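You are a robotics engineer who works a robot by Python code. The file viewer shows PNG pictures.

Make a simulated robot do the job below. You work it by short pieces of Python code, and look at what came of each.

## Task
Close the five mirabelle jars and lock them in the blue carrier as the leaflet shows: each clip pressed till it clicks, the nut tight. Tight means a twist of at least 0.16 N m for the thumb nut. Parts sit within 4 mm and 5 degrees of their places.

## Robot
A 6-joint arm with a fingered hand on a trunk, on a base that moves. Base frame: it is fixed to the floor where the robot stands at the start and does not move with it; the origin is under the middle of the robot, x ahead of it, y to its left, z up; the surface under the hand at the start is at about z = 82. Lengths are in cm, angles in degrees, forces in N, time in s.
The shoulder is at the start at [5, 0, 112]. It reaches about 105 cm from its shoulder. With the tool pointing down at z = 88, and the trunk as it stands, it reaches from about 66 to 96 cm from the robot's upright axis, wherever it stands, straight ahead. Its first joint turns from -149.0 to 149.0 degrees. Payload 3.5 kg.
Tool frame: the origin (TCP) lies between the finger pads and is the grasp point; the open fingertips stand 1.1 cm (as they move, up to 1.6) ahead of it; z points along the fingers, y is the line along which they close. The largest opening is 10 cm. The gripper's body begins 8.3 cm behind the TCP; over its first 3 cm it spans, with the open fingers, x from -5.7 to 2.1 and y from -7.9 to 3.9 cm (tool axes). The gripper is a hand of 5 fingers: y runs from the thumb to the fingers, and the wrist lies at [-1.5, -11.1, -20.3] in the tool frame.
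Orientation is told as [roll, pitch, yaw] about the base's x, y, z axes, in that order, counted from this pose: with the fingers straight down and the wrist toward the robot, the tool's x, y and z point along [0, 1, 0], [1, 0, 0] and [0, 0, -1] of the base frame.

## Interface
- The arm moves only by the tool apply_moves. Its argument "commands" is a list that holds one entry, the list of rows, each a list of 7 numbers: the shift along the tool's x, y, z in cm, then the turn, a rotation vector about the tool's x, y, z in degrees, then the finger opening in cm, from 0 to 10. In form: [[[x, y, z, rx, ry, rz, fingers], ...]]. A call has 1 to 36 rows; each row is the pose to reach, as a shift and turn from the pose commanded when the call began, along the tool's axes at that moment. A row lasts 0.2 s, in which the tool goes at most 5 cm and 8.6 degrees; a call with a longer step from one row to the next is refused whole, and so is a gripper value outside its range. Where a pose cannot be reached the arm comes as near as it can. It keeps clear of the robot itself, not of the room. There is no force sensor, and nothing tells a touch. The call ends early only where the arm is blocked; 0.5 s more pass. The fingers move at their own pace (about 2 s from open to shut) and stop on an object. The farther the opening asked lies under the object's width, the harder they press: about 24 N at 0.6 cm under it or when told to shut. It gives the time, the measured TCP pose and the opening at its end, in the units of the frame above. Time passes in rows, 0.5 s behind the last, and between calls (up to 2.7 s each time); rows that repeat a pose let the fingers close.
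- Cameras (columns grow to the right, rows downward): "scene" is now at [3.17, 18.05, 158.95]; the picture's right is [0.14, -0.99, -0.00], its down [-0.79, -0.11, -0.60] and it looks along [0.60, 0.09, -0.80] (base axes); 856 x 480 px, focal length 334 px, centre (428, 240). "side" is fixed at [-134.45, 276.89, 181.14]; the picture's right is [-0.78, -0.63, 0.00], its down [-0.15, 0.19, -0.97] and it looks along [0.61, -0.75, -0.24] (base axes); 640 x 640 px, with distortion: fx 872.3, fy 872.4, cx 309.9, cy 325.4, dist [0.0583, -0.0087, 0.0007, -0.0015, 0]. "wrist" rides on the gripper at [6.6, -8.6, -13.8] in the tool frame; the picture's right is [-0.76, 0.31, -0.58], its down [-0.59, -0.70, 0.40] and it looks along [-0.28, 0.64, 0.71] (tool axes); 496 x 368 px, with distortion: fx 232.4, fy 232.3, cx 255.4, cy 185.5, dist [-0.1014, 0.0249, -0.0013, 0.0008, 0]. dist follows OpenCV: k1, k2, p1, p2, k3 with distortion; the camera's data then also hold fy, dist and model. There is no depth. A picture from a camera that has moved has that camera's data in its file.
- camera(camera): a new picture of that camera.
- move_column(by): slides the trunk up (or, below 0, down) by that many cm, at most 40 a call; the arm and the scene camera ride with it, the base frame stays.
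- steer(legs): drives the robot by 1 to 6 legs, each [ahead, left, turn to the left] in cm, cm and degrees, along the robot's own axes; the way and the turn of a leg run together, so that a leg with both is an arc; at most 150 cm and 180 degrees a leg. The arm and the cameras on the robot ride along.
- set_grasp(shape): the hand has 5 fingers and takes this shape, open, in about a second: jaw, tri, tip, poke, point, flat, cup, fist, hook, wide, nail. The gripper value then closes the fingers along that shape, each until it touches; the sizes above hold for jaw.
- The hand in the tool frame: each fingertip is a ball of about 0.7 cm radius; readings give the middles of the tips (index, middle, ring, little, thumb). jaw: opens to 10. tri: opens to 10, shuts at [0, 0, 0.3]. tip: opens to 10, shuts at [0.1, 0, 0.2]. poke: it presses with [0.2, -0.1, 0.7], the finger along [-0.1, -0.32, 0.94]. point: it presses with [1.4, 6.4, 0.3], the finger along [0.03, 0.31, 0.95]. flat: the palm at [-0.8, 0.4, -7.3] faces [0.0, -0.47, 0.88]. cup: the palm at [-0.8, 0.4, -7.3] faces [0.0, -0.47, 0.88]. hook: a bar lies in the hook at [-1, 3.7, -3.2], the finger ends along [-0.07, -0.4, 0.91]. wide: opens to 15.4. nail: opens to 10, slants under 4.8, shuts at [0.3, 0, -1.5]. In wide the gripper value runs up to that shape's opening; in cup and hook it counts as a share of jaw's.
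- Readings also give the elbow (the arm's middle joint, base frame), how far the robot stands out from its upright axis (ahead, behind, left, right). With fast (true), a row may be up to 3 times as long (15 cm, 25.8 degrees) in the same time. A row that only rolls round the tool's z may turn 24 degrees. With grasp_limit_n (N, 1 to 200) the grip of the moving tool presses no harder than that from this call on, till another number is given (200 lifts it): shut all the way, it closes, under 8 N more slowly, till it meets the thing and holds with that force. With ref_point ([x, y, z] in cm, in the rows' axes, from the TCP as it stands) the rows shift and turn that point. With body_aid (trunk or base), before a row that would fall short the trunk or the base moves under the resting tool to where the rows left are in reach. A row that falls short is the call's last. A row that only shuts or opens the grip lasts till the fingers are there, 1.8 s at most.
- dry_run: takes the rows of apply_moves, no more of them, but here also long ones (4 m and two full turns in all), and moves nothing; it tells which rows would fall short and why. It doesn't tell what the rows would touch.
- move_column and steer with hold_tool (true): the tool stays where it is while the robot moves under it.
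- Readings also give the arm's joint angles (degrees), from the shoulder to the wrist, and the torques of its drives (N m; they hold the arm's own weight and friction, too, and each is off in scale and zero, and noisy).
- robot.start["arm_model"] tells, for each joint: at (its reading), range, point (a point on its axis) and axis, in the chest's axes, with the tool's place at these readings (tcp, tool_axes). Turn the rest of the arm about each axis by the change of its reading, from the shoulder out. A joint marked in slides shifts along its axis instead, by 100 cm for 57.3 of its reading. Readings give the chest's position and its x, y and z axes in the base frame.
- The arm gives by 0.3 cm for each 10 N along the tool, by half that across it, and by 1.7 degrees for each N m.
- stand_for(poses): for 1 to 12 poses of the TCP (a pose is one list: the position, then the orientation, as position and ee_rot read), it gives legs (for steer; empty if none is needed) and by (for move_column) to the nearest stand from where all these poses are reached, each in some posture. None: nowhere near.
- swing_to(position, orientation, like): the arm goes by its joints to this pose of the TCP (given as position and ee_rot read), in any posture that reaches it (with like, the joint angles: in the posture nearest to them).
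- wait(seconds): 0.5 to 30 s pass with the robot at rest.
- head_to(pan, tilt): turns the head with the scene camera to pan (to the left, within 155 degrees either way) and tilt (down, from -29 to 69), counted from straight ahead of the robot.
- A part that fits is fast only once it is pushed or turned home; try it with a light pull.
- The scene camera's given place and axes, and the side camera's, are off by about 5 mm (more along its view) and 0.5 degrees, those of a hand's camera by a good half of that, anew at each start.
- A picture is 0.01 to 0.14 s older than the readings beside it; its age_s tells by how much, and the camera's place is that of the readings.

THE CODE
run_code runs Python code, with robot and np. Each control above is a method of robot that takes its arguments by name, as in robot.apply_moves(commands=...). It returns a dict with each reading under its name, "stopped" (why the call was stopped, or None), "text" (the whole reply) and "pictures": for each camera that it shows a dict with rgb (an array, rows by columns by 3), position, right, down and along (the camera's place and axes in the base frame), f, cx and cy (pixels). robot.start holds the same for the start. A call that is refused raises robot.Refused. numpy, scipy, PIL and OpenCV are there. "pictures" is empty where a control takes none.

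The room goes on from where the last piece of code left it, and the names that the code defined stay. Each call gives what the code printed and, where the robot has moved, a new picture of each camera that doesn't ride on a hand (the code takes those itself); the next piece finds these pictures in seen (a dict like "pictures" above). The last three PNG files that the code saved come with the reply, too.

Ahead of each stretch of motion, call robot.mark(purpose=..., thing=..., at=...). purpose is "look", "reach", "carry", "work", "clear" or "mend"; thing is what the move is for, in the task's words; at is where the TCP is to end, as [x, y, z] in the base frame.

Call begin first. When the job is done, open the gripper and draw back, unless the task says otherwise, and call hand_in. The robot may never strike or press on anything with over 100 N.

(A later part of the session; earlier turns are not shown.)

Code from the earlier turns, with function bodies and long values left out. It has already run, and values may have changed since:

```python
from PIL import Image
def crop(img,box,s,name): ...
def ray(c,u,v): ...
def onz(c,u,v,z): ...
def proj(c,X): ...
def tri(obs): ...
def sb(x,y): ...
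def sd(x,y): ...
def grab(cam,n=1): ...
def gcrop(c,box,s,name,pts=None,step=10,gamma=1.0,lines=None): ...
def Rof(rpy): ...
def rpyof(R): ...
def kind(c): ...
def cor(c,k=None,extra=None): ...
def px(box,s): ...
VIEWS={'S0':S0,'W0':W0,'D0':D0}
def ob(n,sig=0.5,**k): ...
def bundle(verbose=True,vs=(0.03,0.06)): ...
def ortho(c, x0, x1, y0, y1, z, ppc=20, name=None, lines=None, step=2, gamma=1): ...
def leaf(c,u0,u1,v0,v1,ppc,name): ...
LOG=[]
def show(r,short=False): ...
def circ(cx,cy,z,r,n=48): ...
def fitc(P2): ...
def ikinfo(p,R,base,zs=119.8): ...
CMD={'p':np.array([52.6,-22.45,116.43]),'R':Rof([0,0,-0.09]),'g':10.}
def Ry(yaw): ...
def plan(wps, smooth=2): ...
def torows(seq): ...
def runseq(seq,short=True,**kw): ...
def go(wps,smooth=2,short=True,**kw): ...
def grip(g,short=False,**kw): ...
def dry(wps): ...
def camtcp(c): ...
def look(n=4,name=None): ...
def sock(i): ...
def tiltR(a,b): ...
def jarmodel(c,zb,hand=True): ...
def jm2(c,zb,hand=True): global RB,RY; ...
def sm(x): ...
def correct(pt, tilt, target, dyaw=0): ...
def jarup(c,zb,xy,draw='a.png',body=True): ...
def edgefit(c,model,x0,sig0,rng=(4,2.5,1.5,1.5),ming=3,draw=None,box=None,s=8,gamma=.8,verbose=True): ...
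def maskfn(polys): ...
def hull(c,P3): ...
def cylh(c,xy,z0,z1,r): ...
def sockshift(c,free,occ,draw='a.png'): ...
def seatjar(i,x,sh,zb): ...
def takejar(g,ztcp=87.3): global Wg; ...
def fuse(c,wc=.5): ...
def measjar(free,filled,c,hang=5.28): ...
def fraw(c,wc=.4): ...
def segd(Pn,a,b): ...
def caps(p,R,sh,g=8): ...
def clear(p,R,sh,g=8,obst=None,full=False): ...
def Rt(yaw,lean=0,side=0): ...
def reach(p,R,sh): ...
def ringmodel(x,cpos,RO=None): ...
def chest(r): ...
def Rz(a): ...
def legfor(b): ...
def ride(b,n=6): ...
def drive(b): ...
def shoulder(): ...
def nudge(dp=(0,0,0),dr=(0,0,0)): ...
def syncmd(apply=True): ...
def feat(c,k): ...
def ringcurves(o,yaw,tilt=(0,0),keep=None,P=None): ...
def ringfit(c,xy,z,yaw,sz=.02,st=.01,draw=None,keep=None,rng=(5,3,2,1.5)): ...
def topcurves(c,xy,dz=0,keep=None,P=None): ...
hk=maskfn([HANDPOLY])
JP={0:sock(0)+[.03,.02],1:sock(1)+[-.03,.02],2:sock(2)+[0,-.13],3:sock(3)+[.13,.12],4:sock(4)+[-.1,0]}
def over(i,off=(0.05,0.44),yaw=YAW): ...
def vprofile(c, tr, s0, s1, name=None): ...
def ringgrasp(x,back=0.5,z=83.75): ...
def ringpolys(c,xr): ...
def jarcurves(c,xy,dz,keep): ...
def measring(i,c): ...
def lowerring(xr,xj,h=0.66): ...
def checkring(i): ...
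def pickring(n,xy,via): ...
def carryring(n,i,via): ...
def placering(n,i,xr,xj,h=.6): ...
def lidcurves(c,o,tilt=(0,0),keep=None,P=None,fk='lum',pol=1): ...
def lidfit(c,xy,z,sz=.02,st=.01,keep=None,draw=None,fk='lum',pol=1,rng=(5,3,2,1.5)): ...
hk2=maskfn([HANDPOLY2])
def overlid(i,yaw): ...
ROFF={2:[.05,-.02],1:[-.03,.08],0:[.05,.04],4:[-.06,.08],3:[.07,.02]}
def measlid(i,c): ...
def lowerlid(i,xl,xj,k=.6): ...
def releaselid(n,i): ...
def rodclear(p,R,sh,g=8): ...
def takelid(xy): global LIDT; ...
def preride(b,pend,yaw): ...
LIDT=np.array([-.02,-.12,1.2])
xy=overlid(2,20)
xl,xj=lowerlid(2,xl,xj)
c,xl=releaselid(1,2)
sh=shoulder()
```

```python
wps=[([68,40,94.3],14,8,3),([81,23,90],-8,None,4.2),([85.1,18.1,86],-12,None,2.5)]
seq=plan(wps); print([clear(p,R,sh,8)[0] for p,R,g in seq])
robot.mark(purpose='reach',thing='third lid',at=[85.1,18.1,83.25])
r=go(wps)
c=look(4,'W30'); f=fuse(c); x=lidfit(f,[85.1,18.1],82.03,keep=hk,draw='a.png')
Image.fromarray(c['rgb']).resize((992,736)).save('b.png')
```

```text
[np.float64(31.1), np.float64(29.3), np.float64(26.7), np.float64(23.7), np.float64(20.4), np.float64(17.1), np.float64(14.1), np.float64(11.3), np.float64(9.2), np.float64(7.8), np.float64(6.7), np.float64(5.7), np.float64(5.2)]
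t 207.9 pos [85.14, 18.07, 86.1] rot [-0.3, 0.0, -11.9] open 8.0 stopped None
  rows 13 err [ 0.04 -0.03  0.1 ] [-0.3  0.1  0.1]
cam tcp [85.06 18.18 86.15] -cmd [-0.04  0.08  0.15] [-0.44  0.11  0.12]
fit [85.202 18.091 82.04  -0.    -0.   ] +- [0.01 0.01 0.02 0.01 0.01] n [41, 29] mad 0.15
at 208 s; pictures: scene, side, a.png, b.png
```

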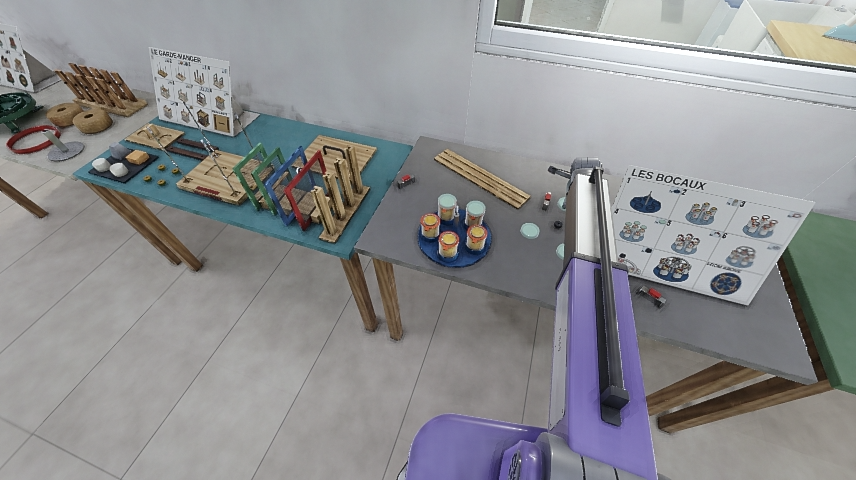

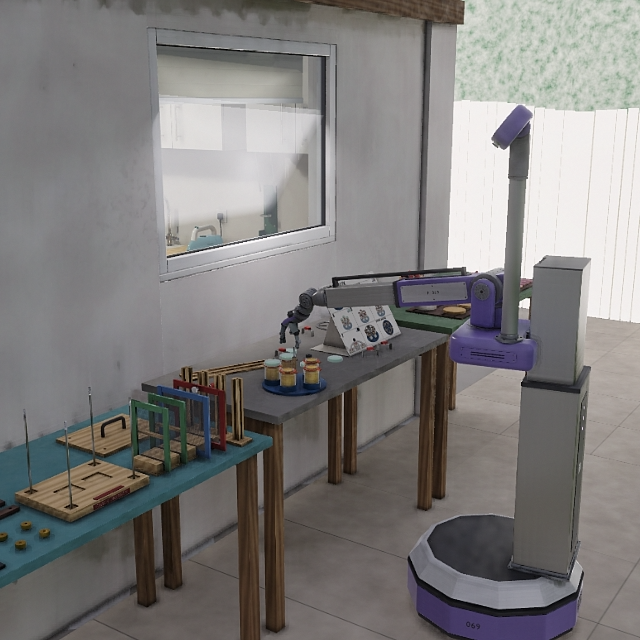

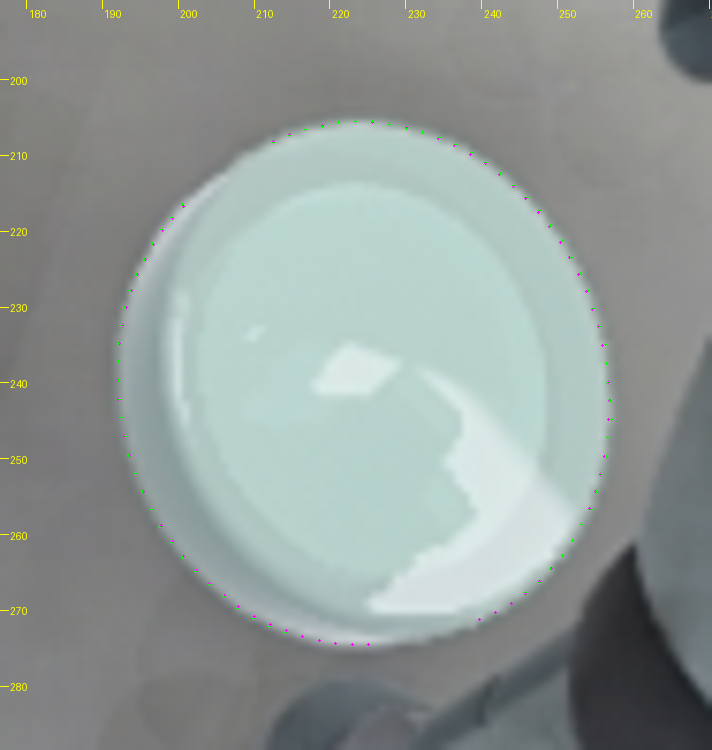

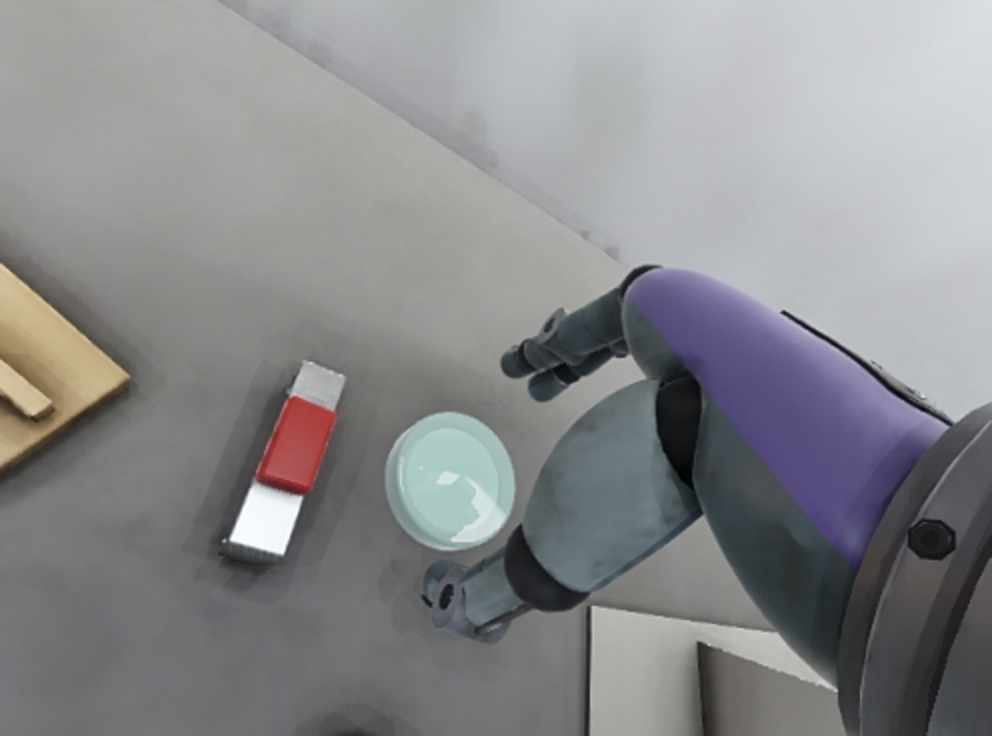

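```python
xy=x[:2]-0.6*(f['p']-CMD['p'])[:2]
takelid(xy)
t=overlid(4,15)
wps=[([*xy,85.3],None,None,1.0),([82,22,90.5],-10,None,3.2),([68,39,99.6],3,None,4.5),([57,52.4,99.8],13,None,4.5),([*t,97],15,None,3),([*t,92.4],None,None,1.8)]
seq=plan(wps); print([(clear(p,R,sh,5)[0],rodclear(p,R,sh,5)[0]) for p,R,g in seq])
print([ (round(np.linalg.norm(p[:2]-[56.92,48.95]),1),round(p[2]-1.2-96.35,1)) for p,R,g in seq])
```

```text
t 209.2 pos [85.15, 18.07, 83.37] rot [-0.3, 0.0, -11.9] open 8.0 stopped None
  rows 4 err [-0.05 -0.02  0.12] [-0.3  0.1  0.1]
[-0.35, 18.76, -0.84, -5.32, 0.12, 0.52, 0.28]
t 211.0 pos [85.16, 18.07, 83.35] rot [-0.3, 0.1, -11.9] open 5.13 stopped None
 tips [[0.91, 3.21, 0.4], [-0.93, 3.2, 0.43], [-2.32, -1.72, -4.36], [-3.31, -1.65, -5.22], [-0.04, -3.49, 0.31]]
 q [10.5, 78.0, 0.0, 16.8, -14.4, -43.1, 23.3] tau [-0.39, 18.69, -0.47, -4.6, 0.15, 0.51, 0.28]
 base [-6.15, 12.52, 14.9] chest [-6.05, 12.26, 119.89] 14.63
  rows 1 err [-0.04 -0.02  0.1 ] [-0.3  0.2  0.1]
cam tcp [85.06 18.09 83.34] -cmd [-0.14  0.01  0.09] [-0.34  0.21  0.08]
fit [85.139 18.07  82.032 -0.    -0.   ] +- [0.02 0.01 0.02 0.01 0.01] n [11, 24] mad 0.09
lid in tool [-0.011 -0.013  1.266]
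[(np.float64(5.0), np.float64(26.7)), (np.float64(5.1), np.float64(26.8)), (np.float64(5.6), np.float64(26.5)), (np.float64(6.8), np.float64(25.4)), (np.float64(8.2), np.float64(23.7)), (np.float64(10.1), np.float64(21.5)), (np.float64(12.7), np.float64(19.0)), (np.float64(15.6), np.float64(17.1)), (np.float64(19.0), np.float64(15.5)), (np.float64(22.7), np.float64(13.7)), (np.float64(26.6), np.float64(9.8)), (np.float64(30.7), np.float64(5.8)), (np.float64(34.9), np.float64(2.4)), (np.float64(38.9), np.float64(1.7)), (np.float64(42.1), np.float64(3.6)), (np.float64(44.2), np.float64(4.7)), (np.float64(45.1), np.float64(4.0)), (np.float64(45.0), np.float64(2.9)), (np.float64(44.8), np.float64(2.2)), (np.float64(44.7), np.float64(2.0))]
[(np.float64(41.9), np.float64(-14.0)), (np.float64(41.9), np.float64(-13.3)), (np.float64(41.3), np.float64(-12.0)), (np.float64(39.8), np.float64(-10.1)), (np.float64(37.3), np.float64(-7.9)), (np.float64(34.0), np.float64(-6.0)), (np.float64(30.0), np.float64(-4.2)), (np.float64(25.9), np.float64(-2.5)), (np.float64(21.8), np.float64(-0.8)), (np.float64(17.7), np.float64(0.8)), (np.float64(13.5), np.float64(1.8)), (np.float64(9.2), np.float64(2.1)), (np.float64(4.9), np.float64(2.2)), (np.float64(2.2), np.float64(2.1)), (np.float64(4.2), np.float64(1.4)), (np.float64(6.4), np.float64(0.1)), (np.float64(7.5), np.float64(-1.6)), (np.float64(7.7), np.float64(-3.4)), (np.float64(7.7), np.float64(-4.7)), (np.float64(7.7), np.float64(-5.1))]
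at 211 s; pictures: scene, side, c.png
```

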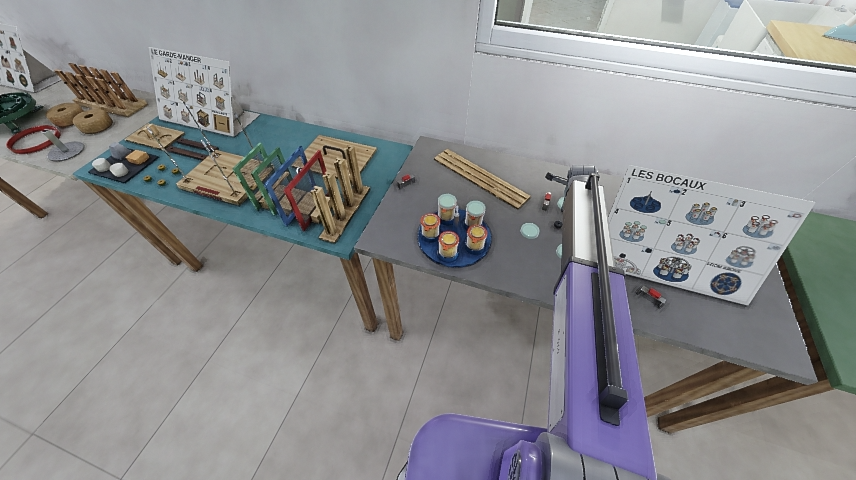

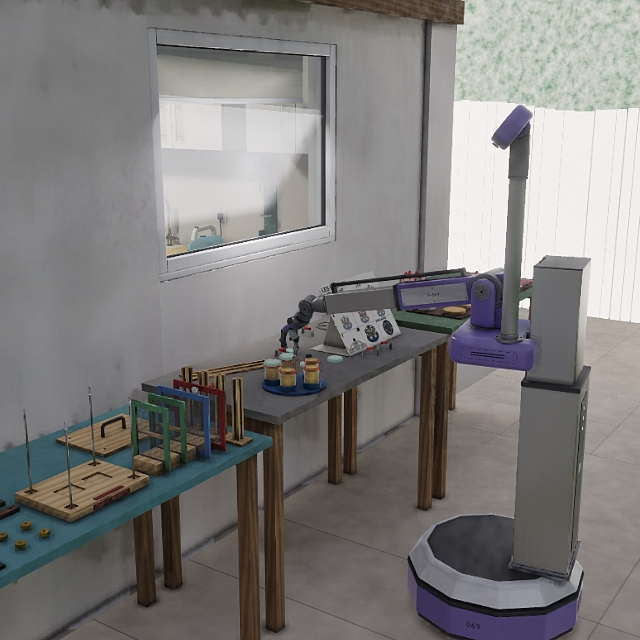

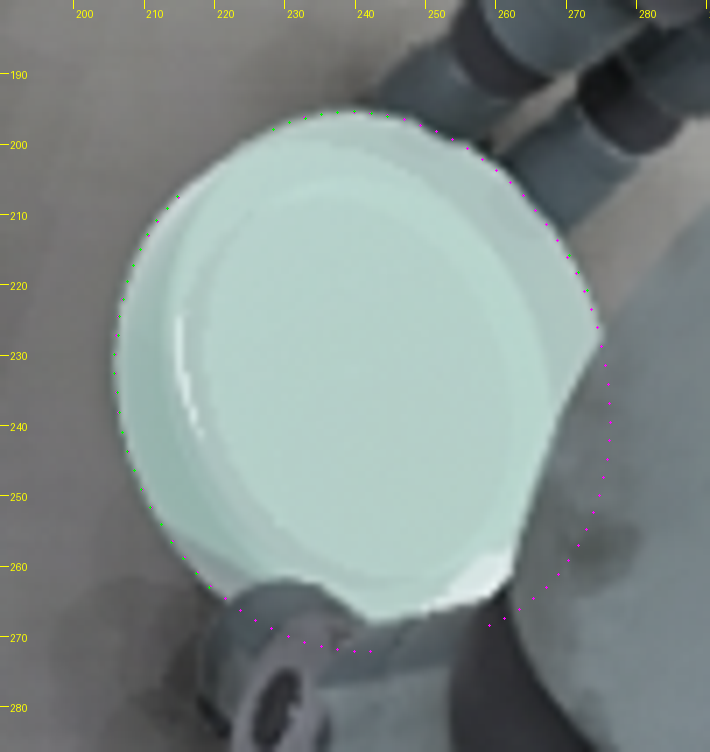

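```python
robot.mark(purpose='carry',thing='third lid',at=[*JP[4],91.2])
r=go([([*xy,85.3],None,None,1.0),([83,21,89.5],-10,None,3.0)],smooth=1)
def chklid():
    c=look(3); f=fuse(c); o=f['p']+f['R']@LIDT
    xl=edgefit(f,lambda x:lidcurves(f,x[:3],x[3:5],hk2,None,'grn',1),[*o,0,0],[.4,.4,.06,2,2],rng=(3,2,1.5),ming=1.5,draw='c.png'); T=f['R'].T@(xl[:3]-f['p']); print('in tool',T); return T,xl
T,xl=chklid()
assert np.linalg.norm(T-LIDT)<.25 and np.abs(xl[3:]).max()<3 and r['opening']>4.7
LIDT=T; t=overlid(4,15)
r=go([([68,39,99.6],3,None,4.5),([57,52.4,99.8],13,None,4.5),([*t,97],15,None,3),([*t,92.5],None,None,1.8)])
xl,xj=measlid(4,look(3))
```

```text
t 212.6 pos [83.14, 21.08, 89.56] rot [-0.5, 0.0, -10.1] open 4.99 stopped None
  rows 5 err [0.14 0.08 0.06] [-0.5  0.1 -0.1]
cam tcp [83.12 21.11 89.67] -cmd [0.12 0.11 0.17] [-0.41  0.08 -0.21]
fit [82.941 21.03  88.289 -0.788 -0.415] +- [0.04 0.03 0.06 1.24 1.24] n [12, 23] mad 0.09
in tool [-0.031 -0.12   1.266]
t 216.8 pos [54.08, 56.05, 92.32] rot [0.0, -0.3, 14.9] open 4.99 stopped None
  rows 16 err [ 0.06 -0.01 -0.18] [ 0.1 -0.3 -0.1]
cam tcp [53.9  55.99 92.44] -cmd [-0.12 -0.06 -0.06] [-0.03 -0.15 -0.02]
fit [53.893 55.992 91.167 -0.736 -0.127] +- [0.05 0.03 0.06 1.72 1.39] n [10, 23] mad 0.11
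in tool [-0.016 -0.128  1.27 ]
fit [54.029 56.05   0.034] +- [0.03 0.02 0.06] n [15, 7, 7, 7, 3, 10] mad 0.15
JP [53.912 55.996] lid-jar [-0.136 -0.058] h 1.232841131932318
at 217 s; pictures: scene, side, c.png, a.png, b.png
```

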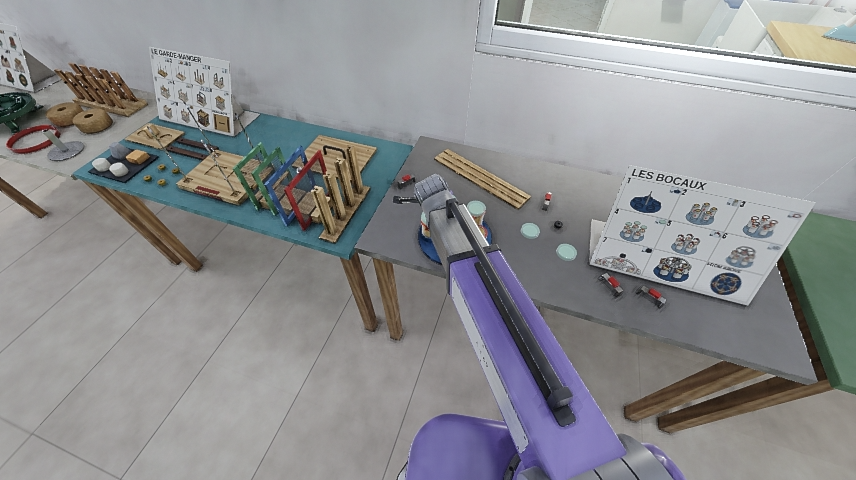

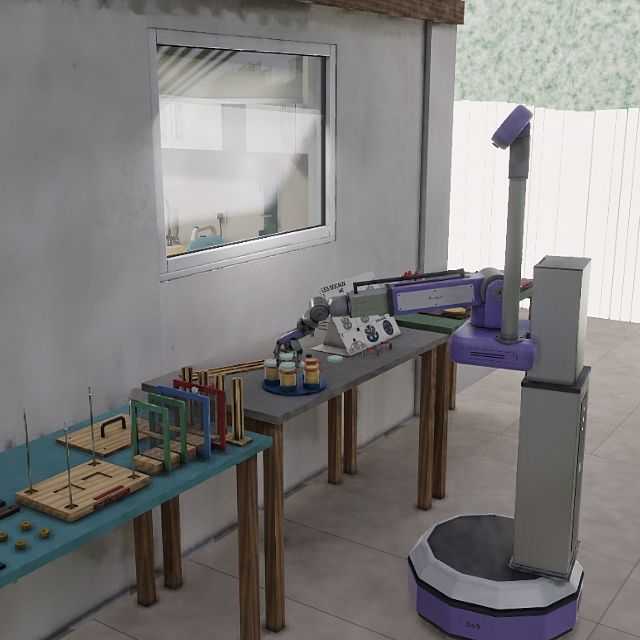

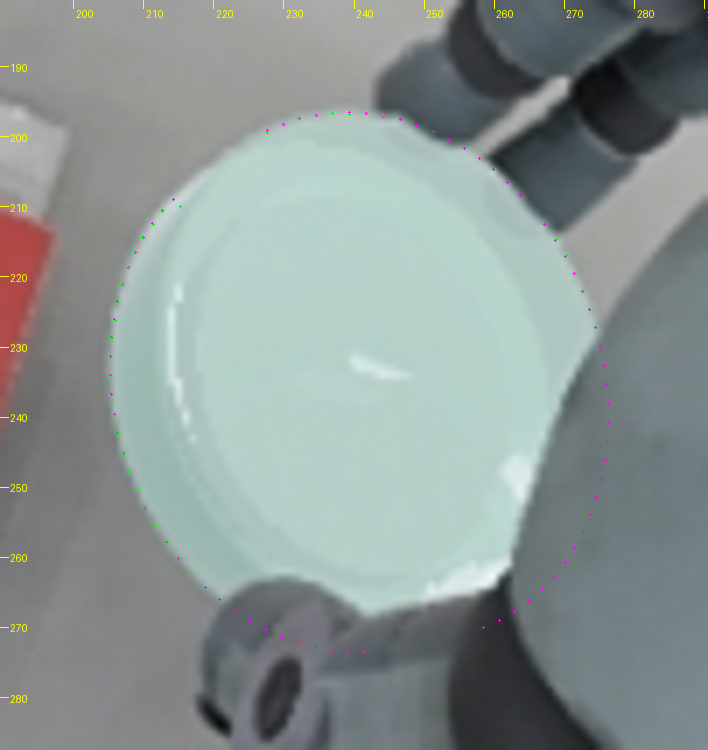

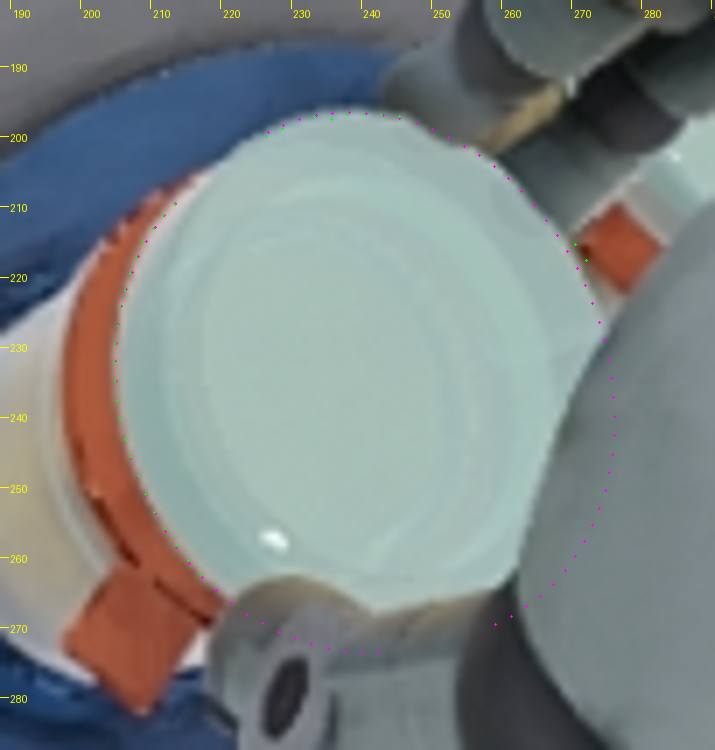

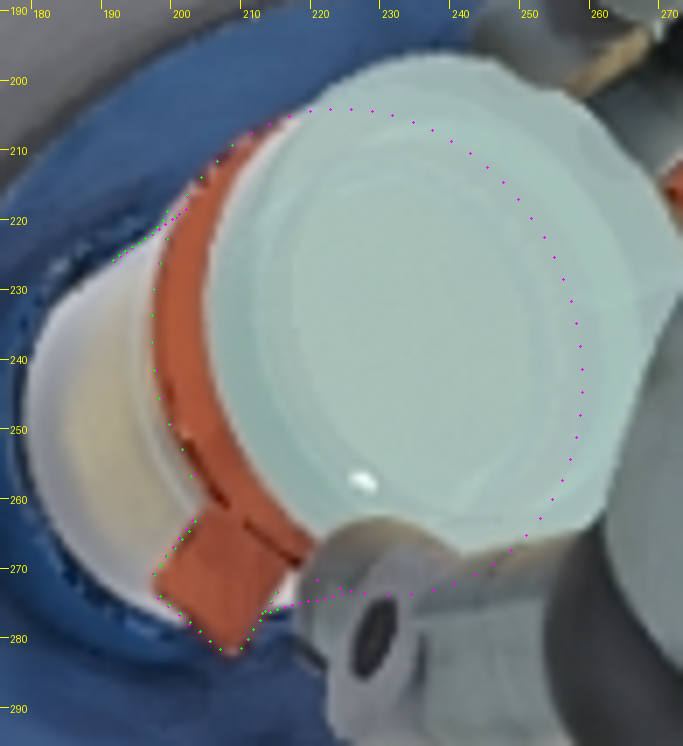

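```python
print(LOG[-1]['joint torques'])
xl,xj=lowerlid(4,xl,xj)
```

```text
[0.21, 14.19, -1.08, -2.2, 0.11, 0.49, 0.27]
t 217.8 pos [54.02, 55.99, 91.42] rot [0.0, -0.2, 14.9] open 4.98 stopped None
  rows 4 err [-0.09 -0.1   0.18] [ 0.1 -0.2 -0.1]
[0.3, 13.21, -0.76, -3.06, 0.08, 0.4, 0.25]
cam tcp [54.01 56.02 91.42] -cmd [-0.1  -0.08  0.18] [-0.03 -0.2  -0.05]
fit [53.97  55.983 90.064  0.027 -0.182] +- [0.05 0.03 0.06 1.5  0.95] n [6, 19] mad 0.06
in tool [-0.038 -0.11   1.264]
fit [53.925 55.987  0.012] +- [0.03 0.02 0.06] n [12, 7, 0, 7, 0, 11] mad 0.28
JP [53.912 55.996] lid-jar [ 0.045 -0.005] h 0.1517720382766754
at 218 s; pictures: scene, side, a.png, b.png
```

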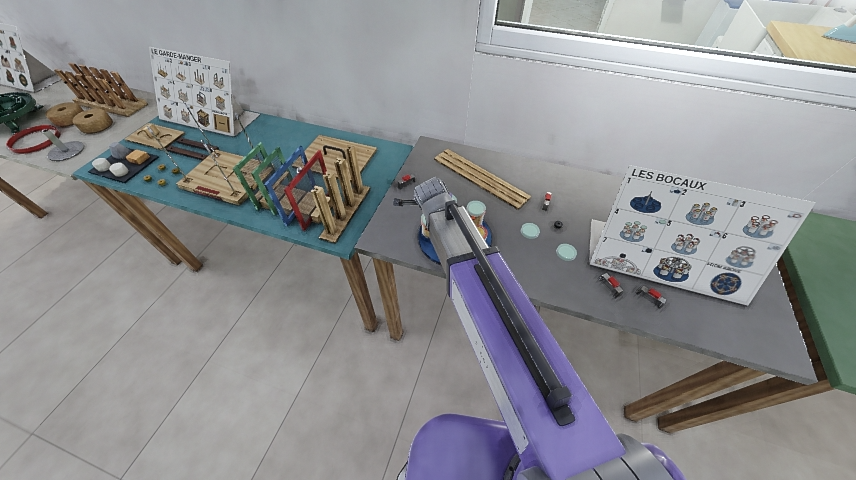

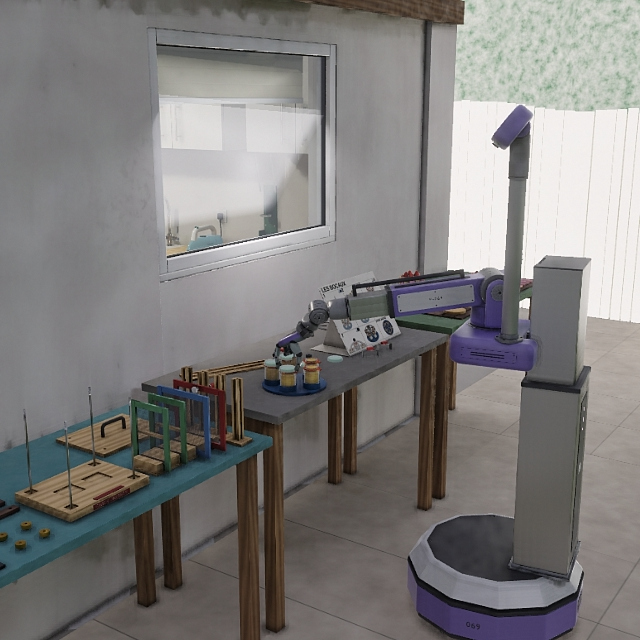

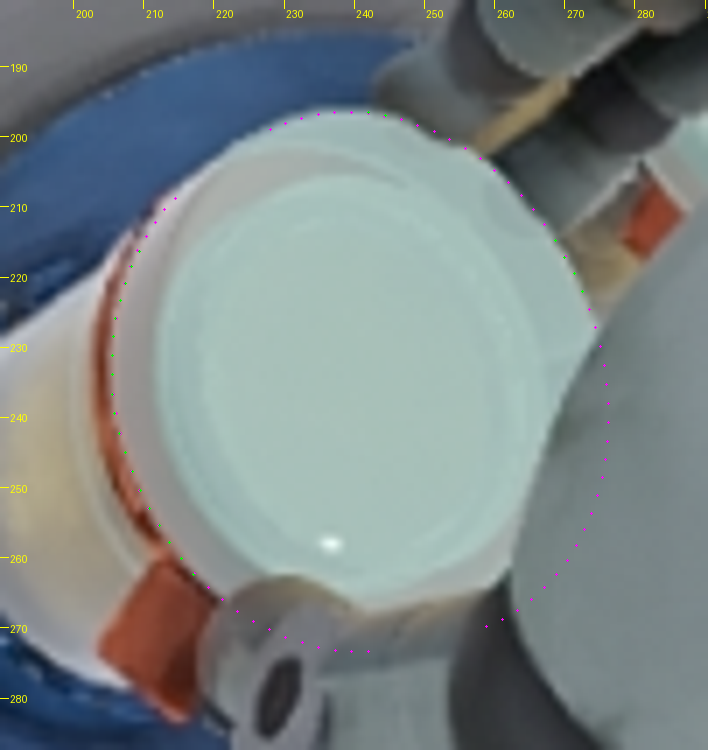

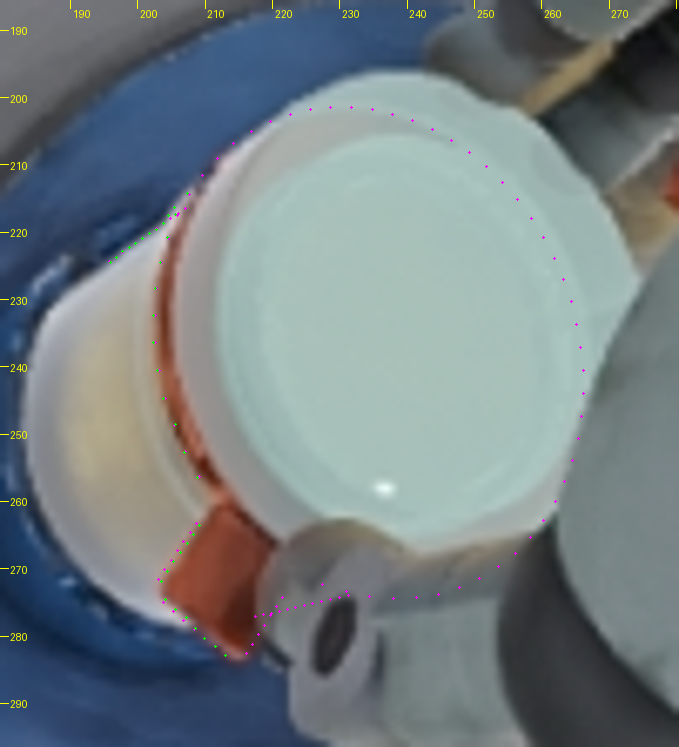

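```python
r=go([(CMD['p']+[0,0,-.22],None,None,.5)],smooth=1); print(r['joint torques'])
c,xl=releaselid(2,4)
```

```text
t 218.4 pos [54.04, 56.19, 91.35] rot [0.0, -0.3, 14.9] open 4.96 stopped None
  rows 2 err [-0.07  0.1   0.33] [ 0.1 -0.3 -0.1]
[0.39, 11.65, -0.76, -2.79, 0.21, -0.1, 0.16]
t 220.2 pos [54.17, 56.14, 91.01] rot [0.0, -0.2, 14.9] open 7.47 stopped None
  rows 1 err [ 0.06  0.05 -0.01] [ 0.1 -0.2 -0.1]
t 221.2 pos [54.19, 56.16, 93.84] rot [0.0, -0.3, 14.9] open 7.4 stopped None
  rows 3 err [0.08 0.07 0.12] [ 0.1 -0.3 -0.1]
cam tcp [54.18 56.08 93.88] -cmd [ 0.07 -0.01  0.16] [-0.03 -0.14 -0.18]
fit [54.034 55.981 89.852  1.733 -2.162] +- [0.07 0.03 0.12 1.36 1.45] n [31, 25] mad 0.12
JP [53.912 55.996]
at 221 s; pictures: scene, side, a.png
```

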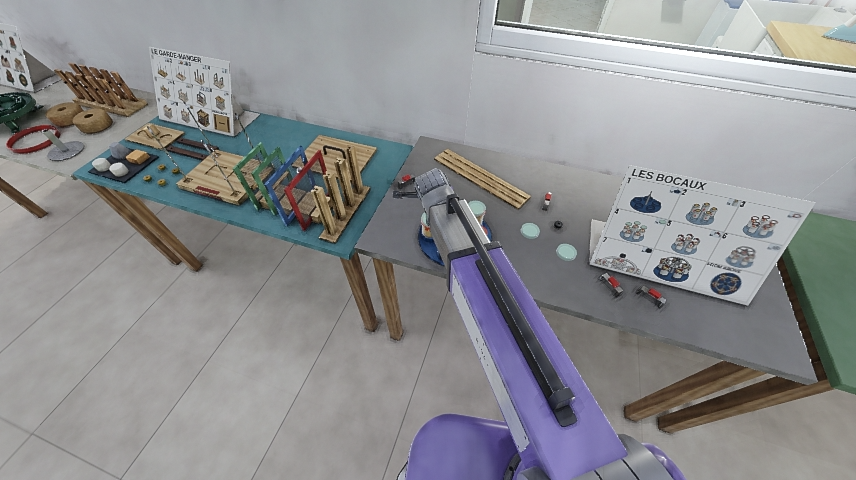

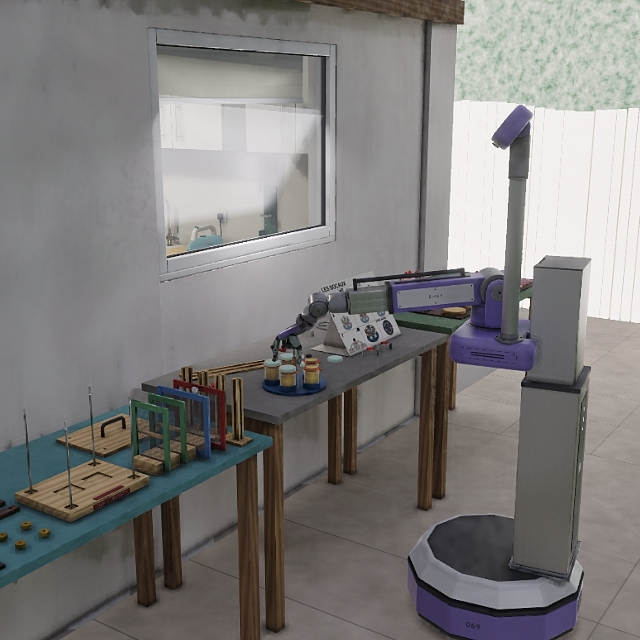

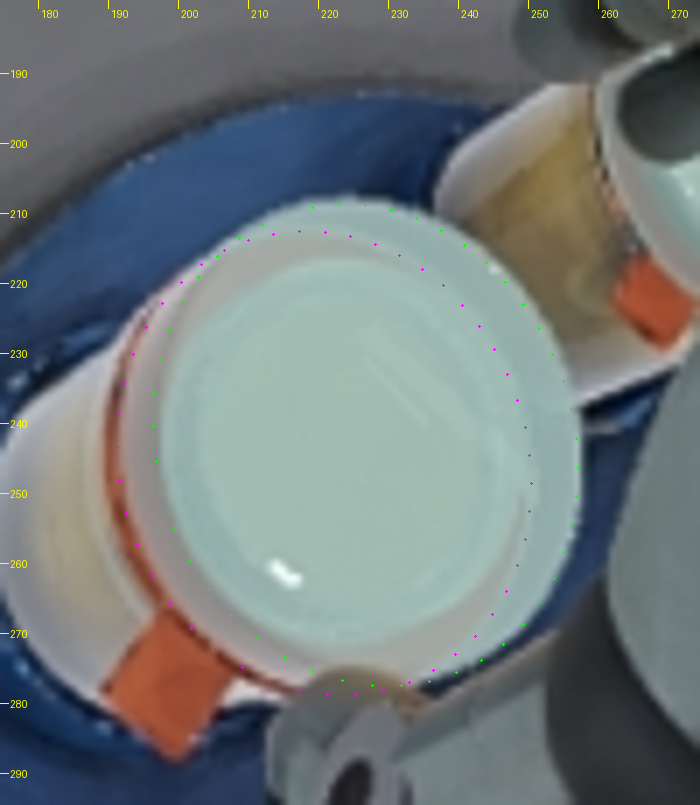

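```python
print(ROFF)
VIEWS['L4']=c
wps=[([53.9,56.2,97],None,8,2.5),([55.5,53,99.3],13,None,3),([62,40,98.6],8,None,4.5),([68,28.5,90],4,None,4.2),([68.35,27.15,86],None,None,2.5)]
seq=plan(wps); print([(clear(p,R,sh,8)[0],rodclear(p,R,sh,8)[0]) for p,R,g in seq]); print(np.array([p for p,R,g in seq]).round(1))
assert min(rodclear(p,R,sh,8)[0] for p,R,g in seq)>1
robot.mark(purpose='reach',thing='fourth lid',at=[68.35,27.15,83.25])
r=go(wps)
c=look(4,'W31'); f=fuse(c); x=lidfit(f,[68.35,27.15],82.03,keep=hk,draw='a.png')
Image.fromarray(c['rgb']).resize((992,736)).save('b.png')
```

```text
{2: [0.05, -0.02], 1: [-0.03, 0.08], 0: [0.05, 0.04], 4: [-0.06, 0.08], 3: [0.07, 0.02]}
[(np.float64(45.0), np.float64(3.0)), (np.float64(45.1), np.float64(4.0)), (np.float64(44.1), np.float64(5.1)), (np.float64(41.4), np.float64(3.8)), (np.float64(37.6), np.float64(2.9)), (np.float64(33.4), np.float64(3.8)), (np.float64(29.2), np.float64(6.6)), (np.float64(25.5), np.float64(9.6)), (np.float64(21.9), np.float64(12.5)), (np.float64(18.4), np.float64(12.5)), (np.float64(15.5), np.float64(13.1)), (np.float64(13.7), np.float64(13.6)), (np.float64(13.1), np.float64(13.5)), (np.float64(12.9), np.float64(13.5))]
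[[54.1 56.1 94.4]
 [54.1 55.9 96. ]
 [54.6 54.7 97.9]
 [55.9 52.2 98.9]
 [57.6 48.8 99.1]
 [59.5 45.  98.9]
 [61.4 41.3 98.4]
 [63.1 38.  97. ]
 [64.6 35.  94.9]
 [66.1 32.1 92.7]
 [67.4 29.5 90.5]
 [68.1 28.  88.2]
 [68.3 27.4 86.6]
 [68.4 27.2 86. ]]
t 224.8 pos [68.3, 27.05, 86.06] rot [-0.2, 0.1, 3.8] open 7.93 stopped None
  rows 14 err [-0.05 -0.1   0.06] [-0.2  0.1 -0.2]
cam tcp [68.21 26.87 85.99] -cmd [-0.14 -0.28 -0.01] [-0.41 -0.   -0.19]
fit [68.508 27.275 82.041 -0.    -0.   ] +- [0.02 0.01 0.02 0.01 0.01] n [44, 29] mad 0.17
at 225 s; pictures: scene, side, a.png, b.png
```

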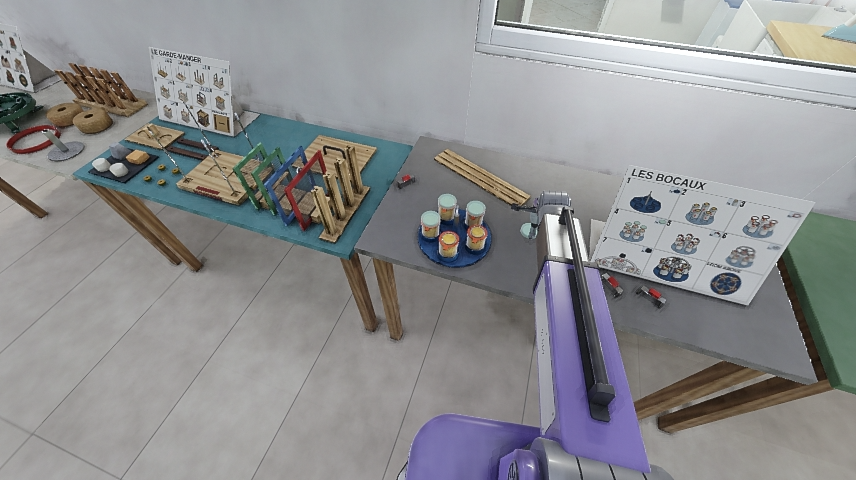

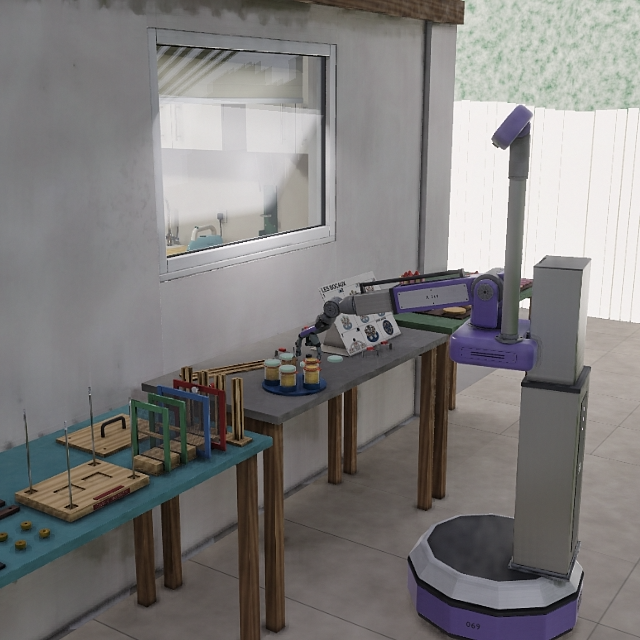

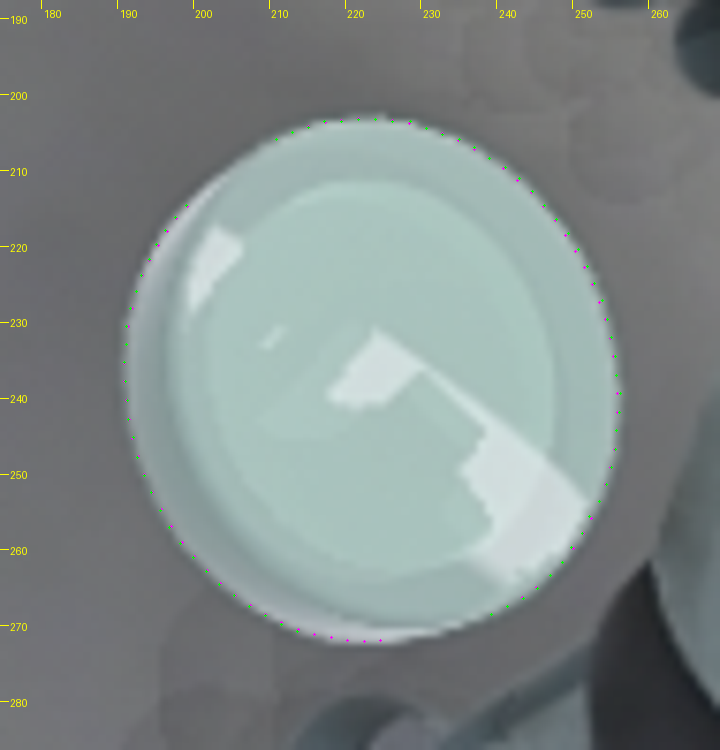

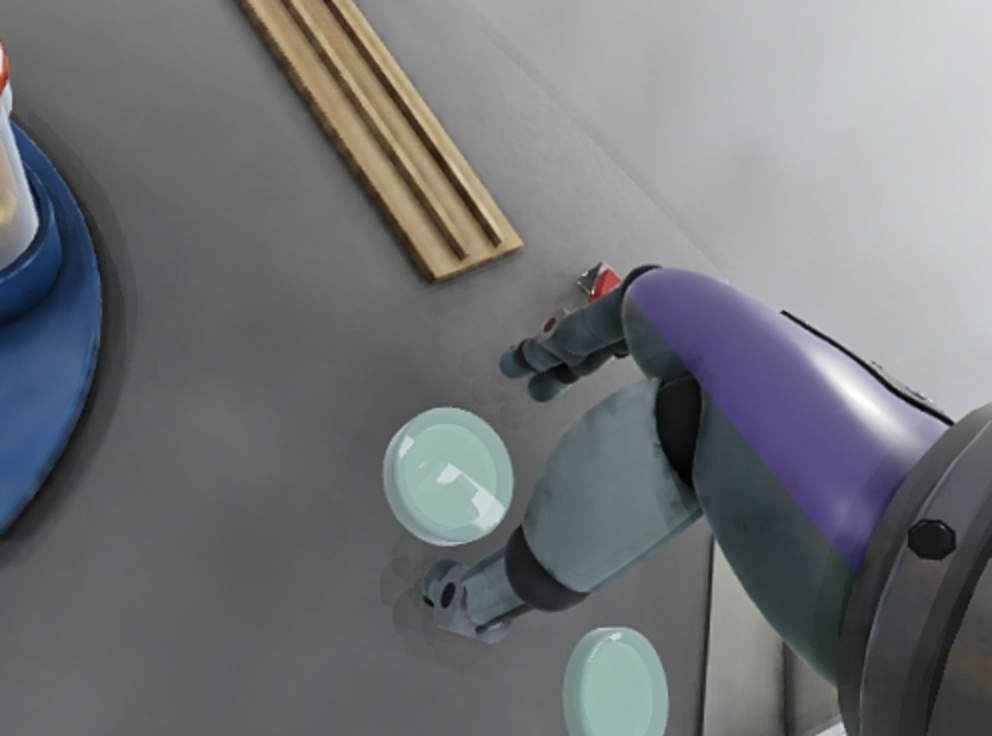

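```python
xy=x[:2]-0.6*(f['p']-CMD['p'])[:2]
takelid(xy)
robot.mark(purpose='carry',thing='fourth lid',at=[*JP[0],91.2])
r=go([([*xy,85.3],None,None,1.0),([65.5,29.5,89.5],2,None,3.0)],smooth=1)
T,xl=chklid()
assert np.linalg.norm(T-LIDT)<.3 and np.abs(xl[3:]).max()<3 and r['opening']>4.7
LIDT=T; t=overlid(0,-8)
wps=[([59,34.5,94.8],-2,None,4),([51,42,95.3],-7,None,4),([*t,94.3],-8,None,3),([*t,92.5],None,None,1.5)]
seq=plan(wps); print([(rodclear(p,R,sh,5)[0],round(reach(p,R,sh)[0],1)) for p,R,g in seq])
assert min(rodclear(p,R,sh,5)[0] for p,R,g in seq)>1 and min(reach(p,R,sh)[0] for p,R,g in seq)>48.6
r=go(wps)
c=look(3,'W32'); xl,xj=measlid(0,c)
```

```text
t 226.1 pos [68.51, 27.41, 83.19] rot [-0.3, 0.1, 3.9] open 7.93 stopped None
  rows 4 err [-0.02  0.08 -0.06] [-0.3  0.1 -0.1]
[-0.19, 14.72, -0.62, -6.91, 0.27, 0.6, 0.32]
t 227.9 pos [68.51, 27.41, 83.22] rot [-0.2, 0.1, 3.9] open 5.13 stopped None
 tips [[0.98, 3.23, 0.41], [-0.8, 3.23, 0.41], [-2.33, -1.68, -4.3], [-3.21, -1.62, -5.19], [-0.08, -3.58, 0.34]]
 q [3.5, 74.9, 0.0, 8.1, -7.4, -38.5, 11.4] tau [-0.1, 15.18, -1.07, -6.29, 0.36, 0.56, 0.21]
 base [-6.15, 12.52, 14.9] chest [-6.08, 12.5, 119.81] 14.63
  rows 1 err [-0.02  0.08 -0.03] [-0.2  0.1 -0.1]
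cam tcp [68.44 27.38 83.32] -cmd [-0.1   0.05  0.07] [-0.42  0.02 -0.16]
fit [68.483 27.17  82.033 -0.    -0.   ] +- [0.02 0.01 0.02 0.01 0.01] n [10, 23] mad 0.1
lid in tool [-0.185 -0.036  1.226]
t 229.3 pos [65.37, 29.52, 89.62] rot [-0.3, -0.1, 2.3] open 4.96 stopped None
  rows 5 err [-0.13  0.02  0.12] [-0.3 -0.1  0.3]
cam tcp [65.17 29.57 89.72] -cmd [-0.33  0.07  0.22] [-0.29 -0.17  0.19]
fit [65.292 29.31  88.356 -1.199 -0.186] +- [0.04 0.03 0.06 1.45 1.12] n [11, 23] mad 0.11
in tool [-0.203 -0.108  1.227]
[(np.float64(12.1), np.float64(57.7)), (np.float64(11.9), np.float64(56.2)), (np.float64(12.4), np.float64(54.2)), (np.float64(11.2), np.float64(52.5)), (np.float64(8.6), np.float64(51.2)), (np.float64(6.1), np.float64(50.5)), (np.float64(3.9), np.float64(50.8)), (np.float64(2.1), np.float64(52.0)), (np.float64(1.4), np.float64(52.9)), (np.float64(1.2), np.float64(53.2)), (np.float64(1.1), np.float64(53.2))]
t 232.5 pos [49.47, 48.6, 92.47] rot [-0.1, 0.1, -7.9] open 4.96 stopped None
  rows 11 err [-0.01  0.03 -0.03] [-0.1  0.1  0.1]
cam tcp [49.29 48.52 92.58] -cmd [-0.19 -0.05  0.08] [-0.34  0.2   0.02]
fit [49.276 48.353 91.282 -1.488 -0.057] +- [0.04 0.03 0.06 1.41 1.27] n [11, 22] mad 0.2
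in tool [-0.23  -0.124  1.228]
fit [49.349 48.325  0.005] +- [0.03 0.02 0.07] n [19, 1, 0, 0, 1, 11] mad 0.14
JP [49.343 48.386] lid-jar [-0.073  0.029] h 1.37781426174422
at 233 s; pictures: scene, side, c.png, a.png, b.png
```

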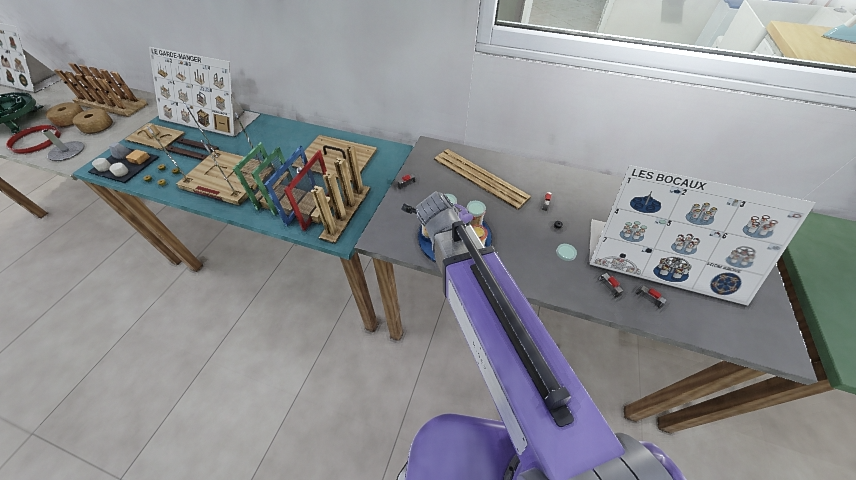

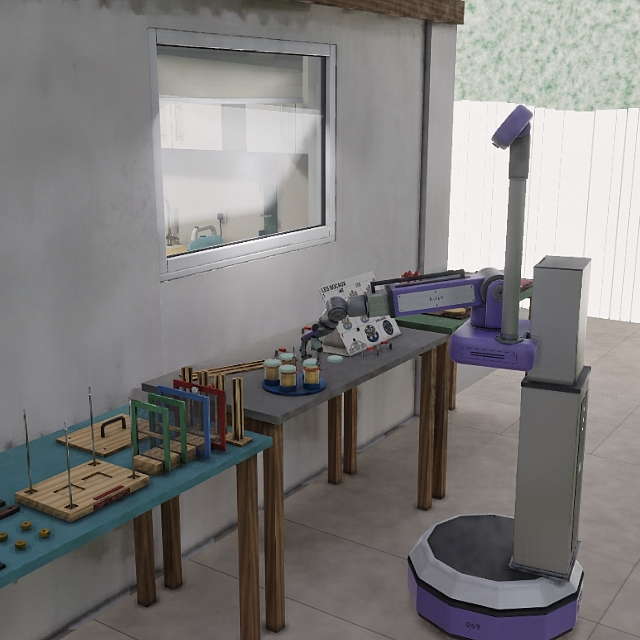

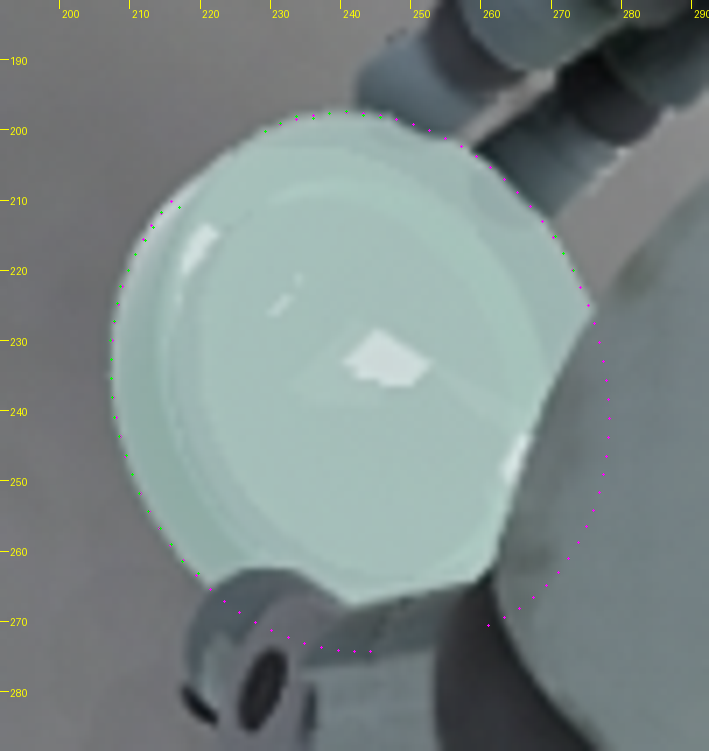

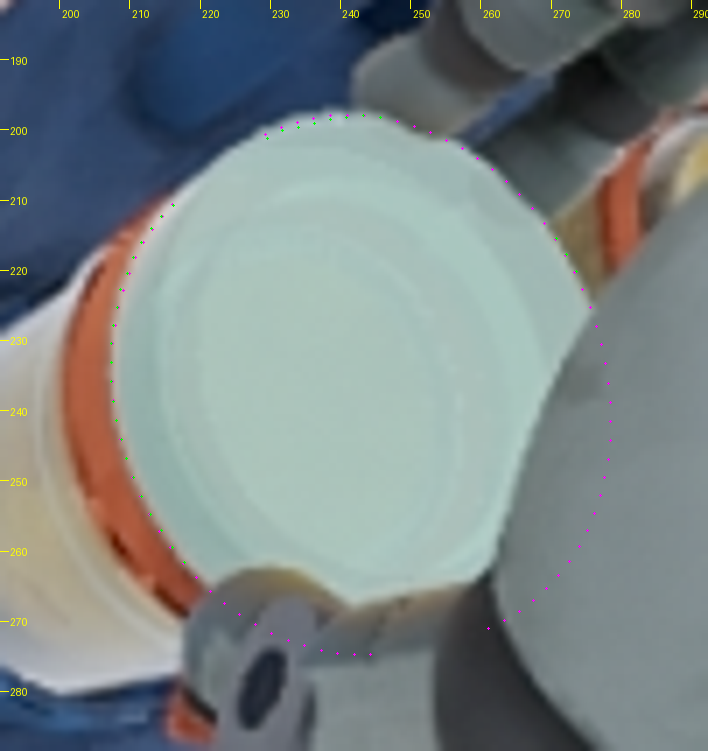

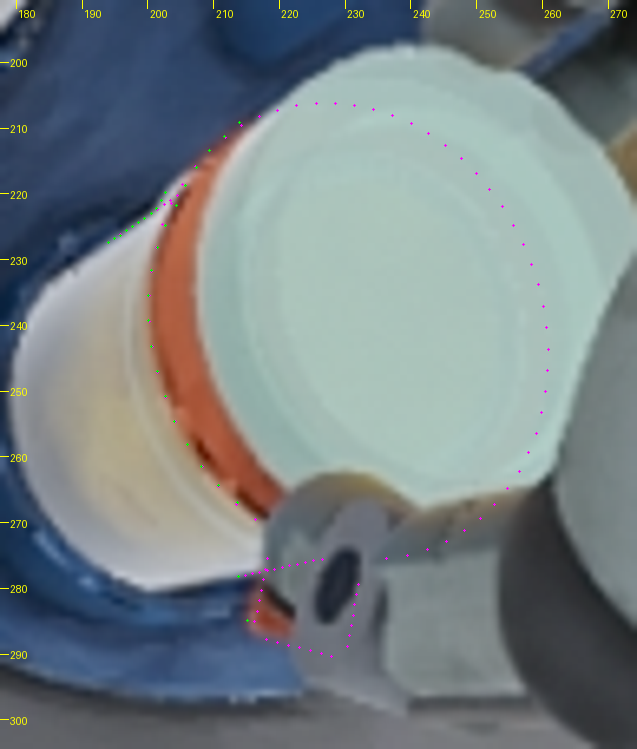

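```python
f=fuse(c)
x4=edgefit(f,lambda x:lidcurves(f,x[:3],x[3:5],None,None,'grn',1),[*JP[4],89.9,0,0],[.4,.4,.3,4,4],rng=(3,2,1.5),ming=1.5)
Image.fromarray(c['rgb']).resize((992,736),Image.BICUBIC).save('d.png')
xl,xj=lowerlid(0,xl,xj)
Image.fromarray(c['rgb']).resize((992,736),Image.BICUBIC).save('d.png')
```

```text
fit [54.119 55.981 89.803 -0.538 -1.725] +- [0.05 0.01 0.07 0.94 0.86] n [43, 31] mad 0.11
t 233.7 pos [49.47, 48.57, 91.2] rot [-0.1, 0.0, -7.9] open 5.06 stopped None
  rows 4 err [-0.08  0.    0.11] [-0.1  0.   0.1]
[-0.18, 11.2, -0.67, -3.46, 0.02, -0.11, 0.18]
cam tcp [49.49 48.58 91.31] -cmd [-0.06  0.01  0.22] [-0.24  0.16  0.12]
fit [49.414 48.335 89.947 -0.172 -0.359] +- [0.04 0.04 0.06 1.36 1.26] n [6, 18] mad 0.11
in tool [-0.243 -0.066  1.225]
fit [49.286 48.432 -0.017] +- [0.04 0.02 0.07] n [14, 0, 0, 0, 0, 12] mad 0.12
JP [49.343 48.386] lid-jar [ 0.128 -0.097] h 0.06414579326691694
at 234 s; pictures: scene, side, a.png, b.png, d.png
```

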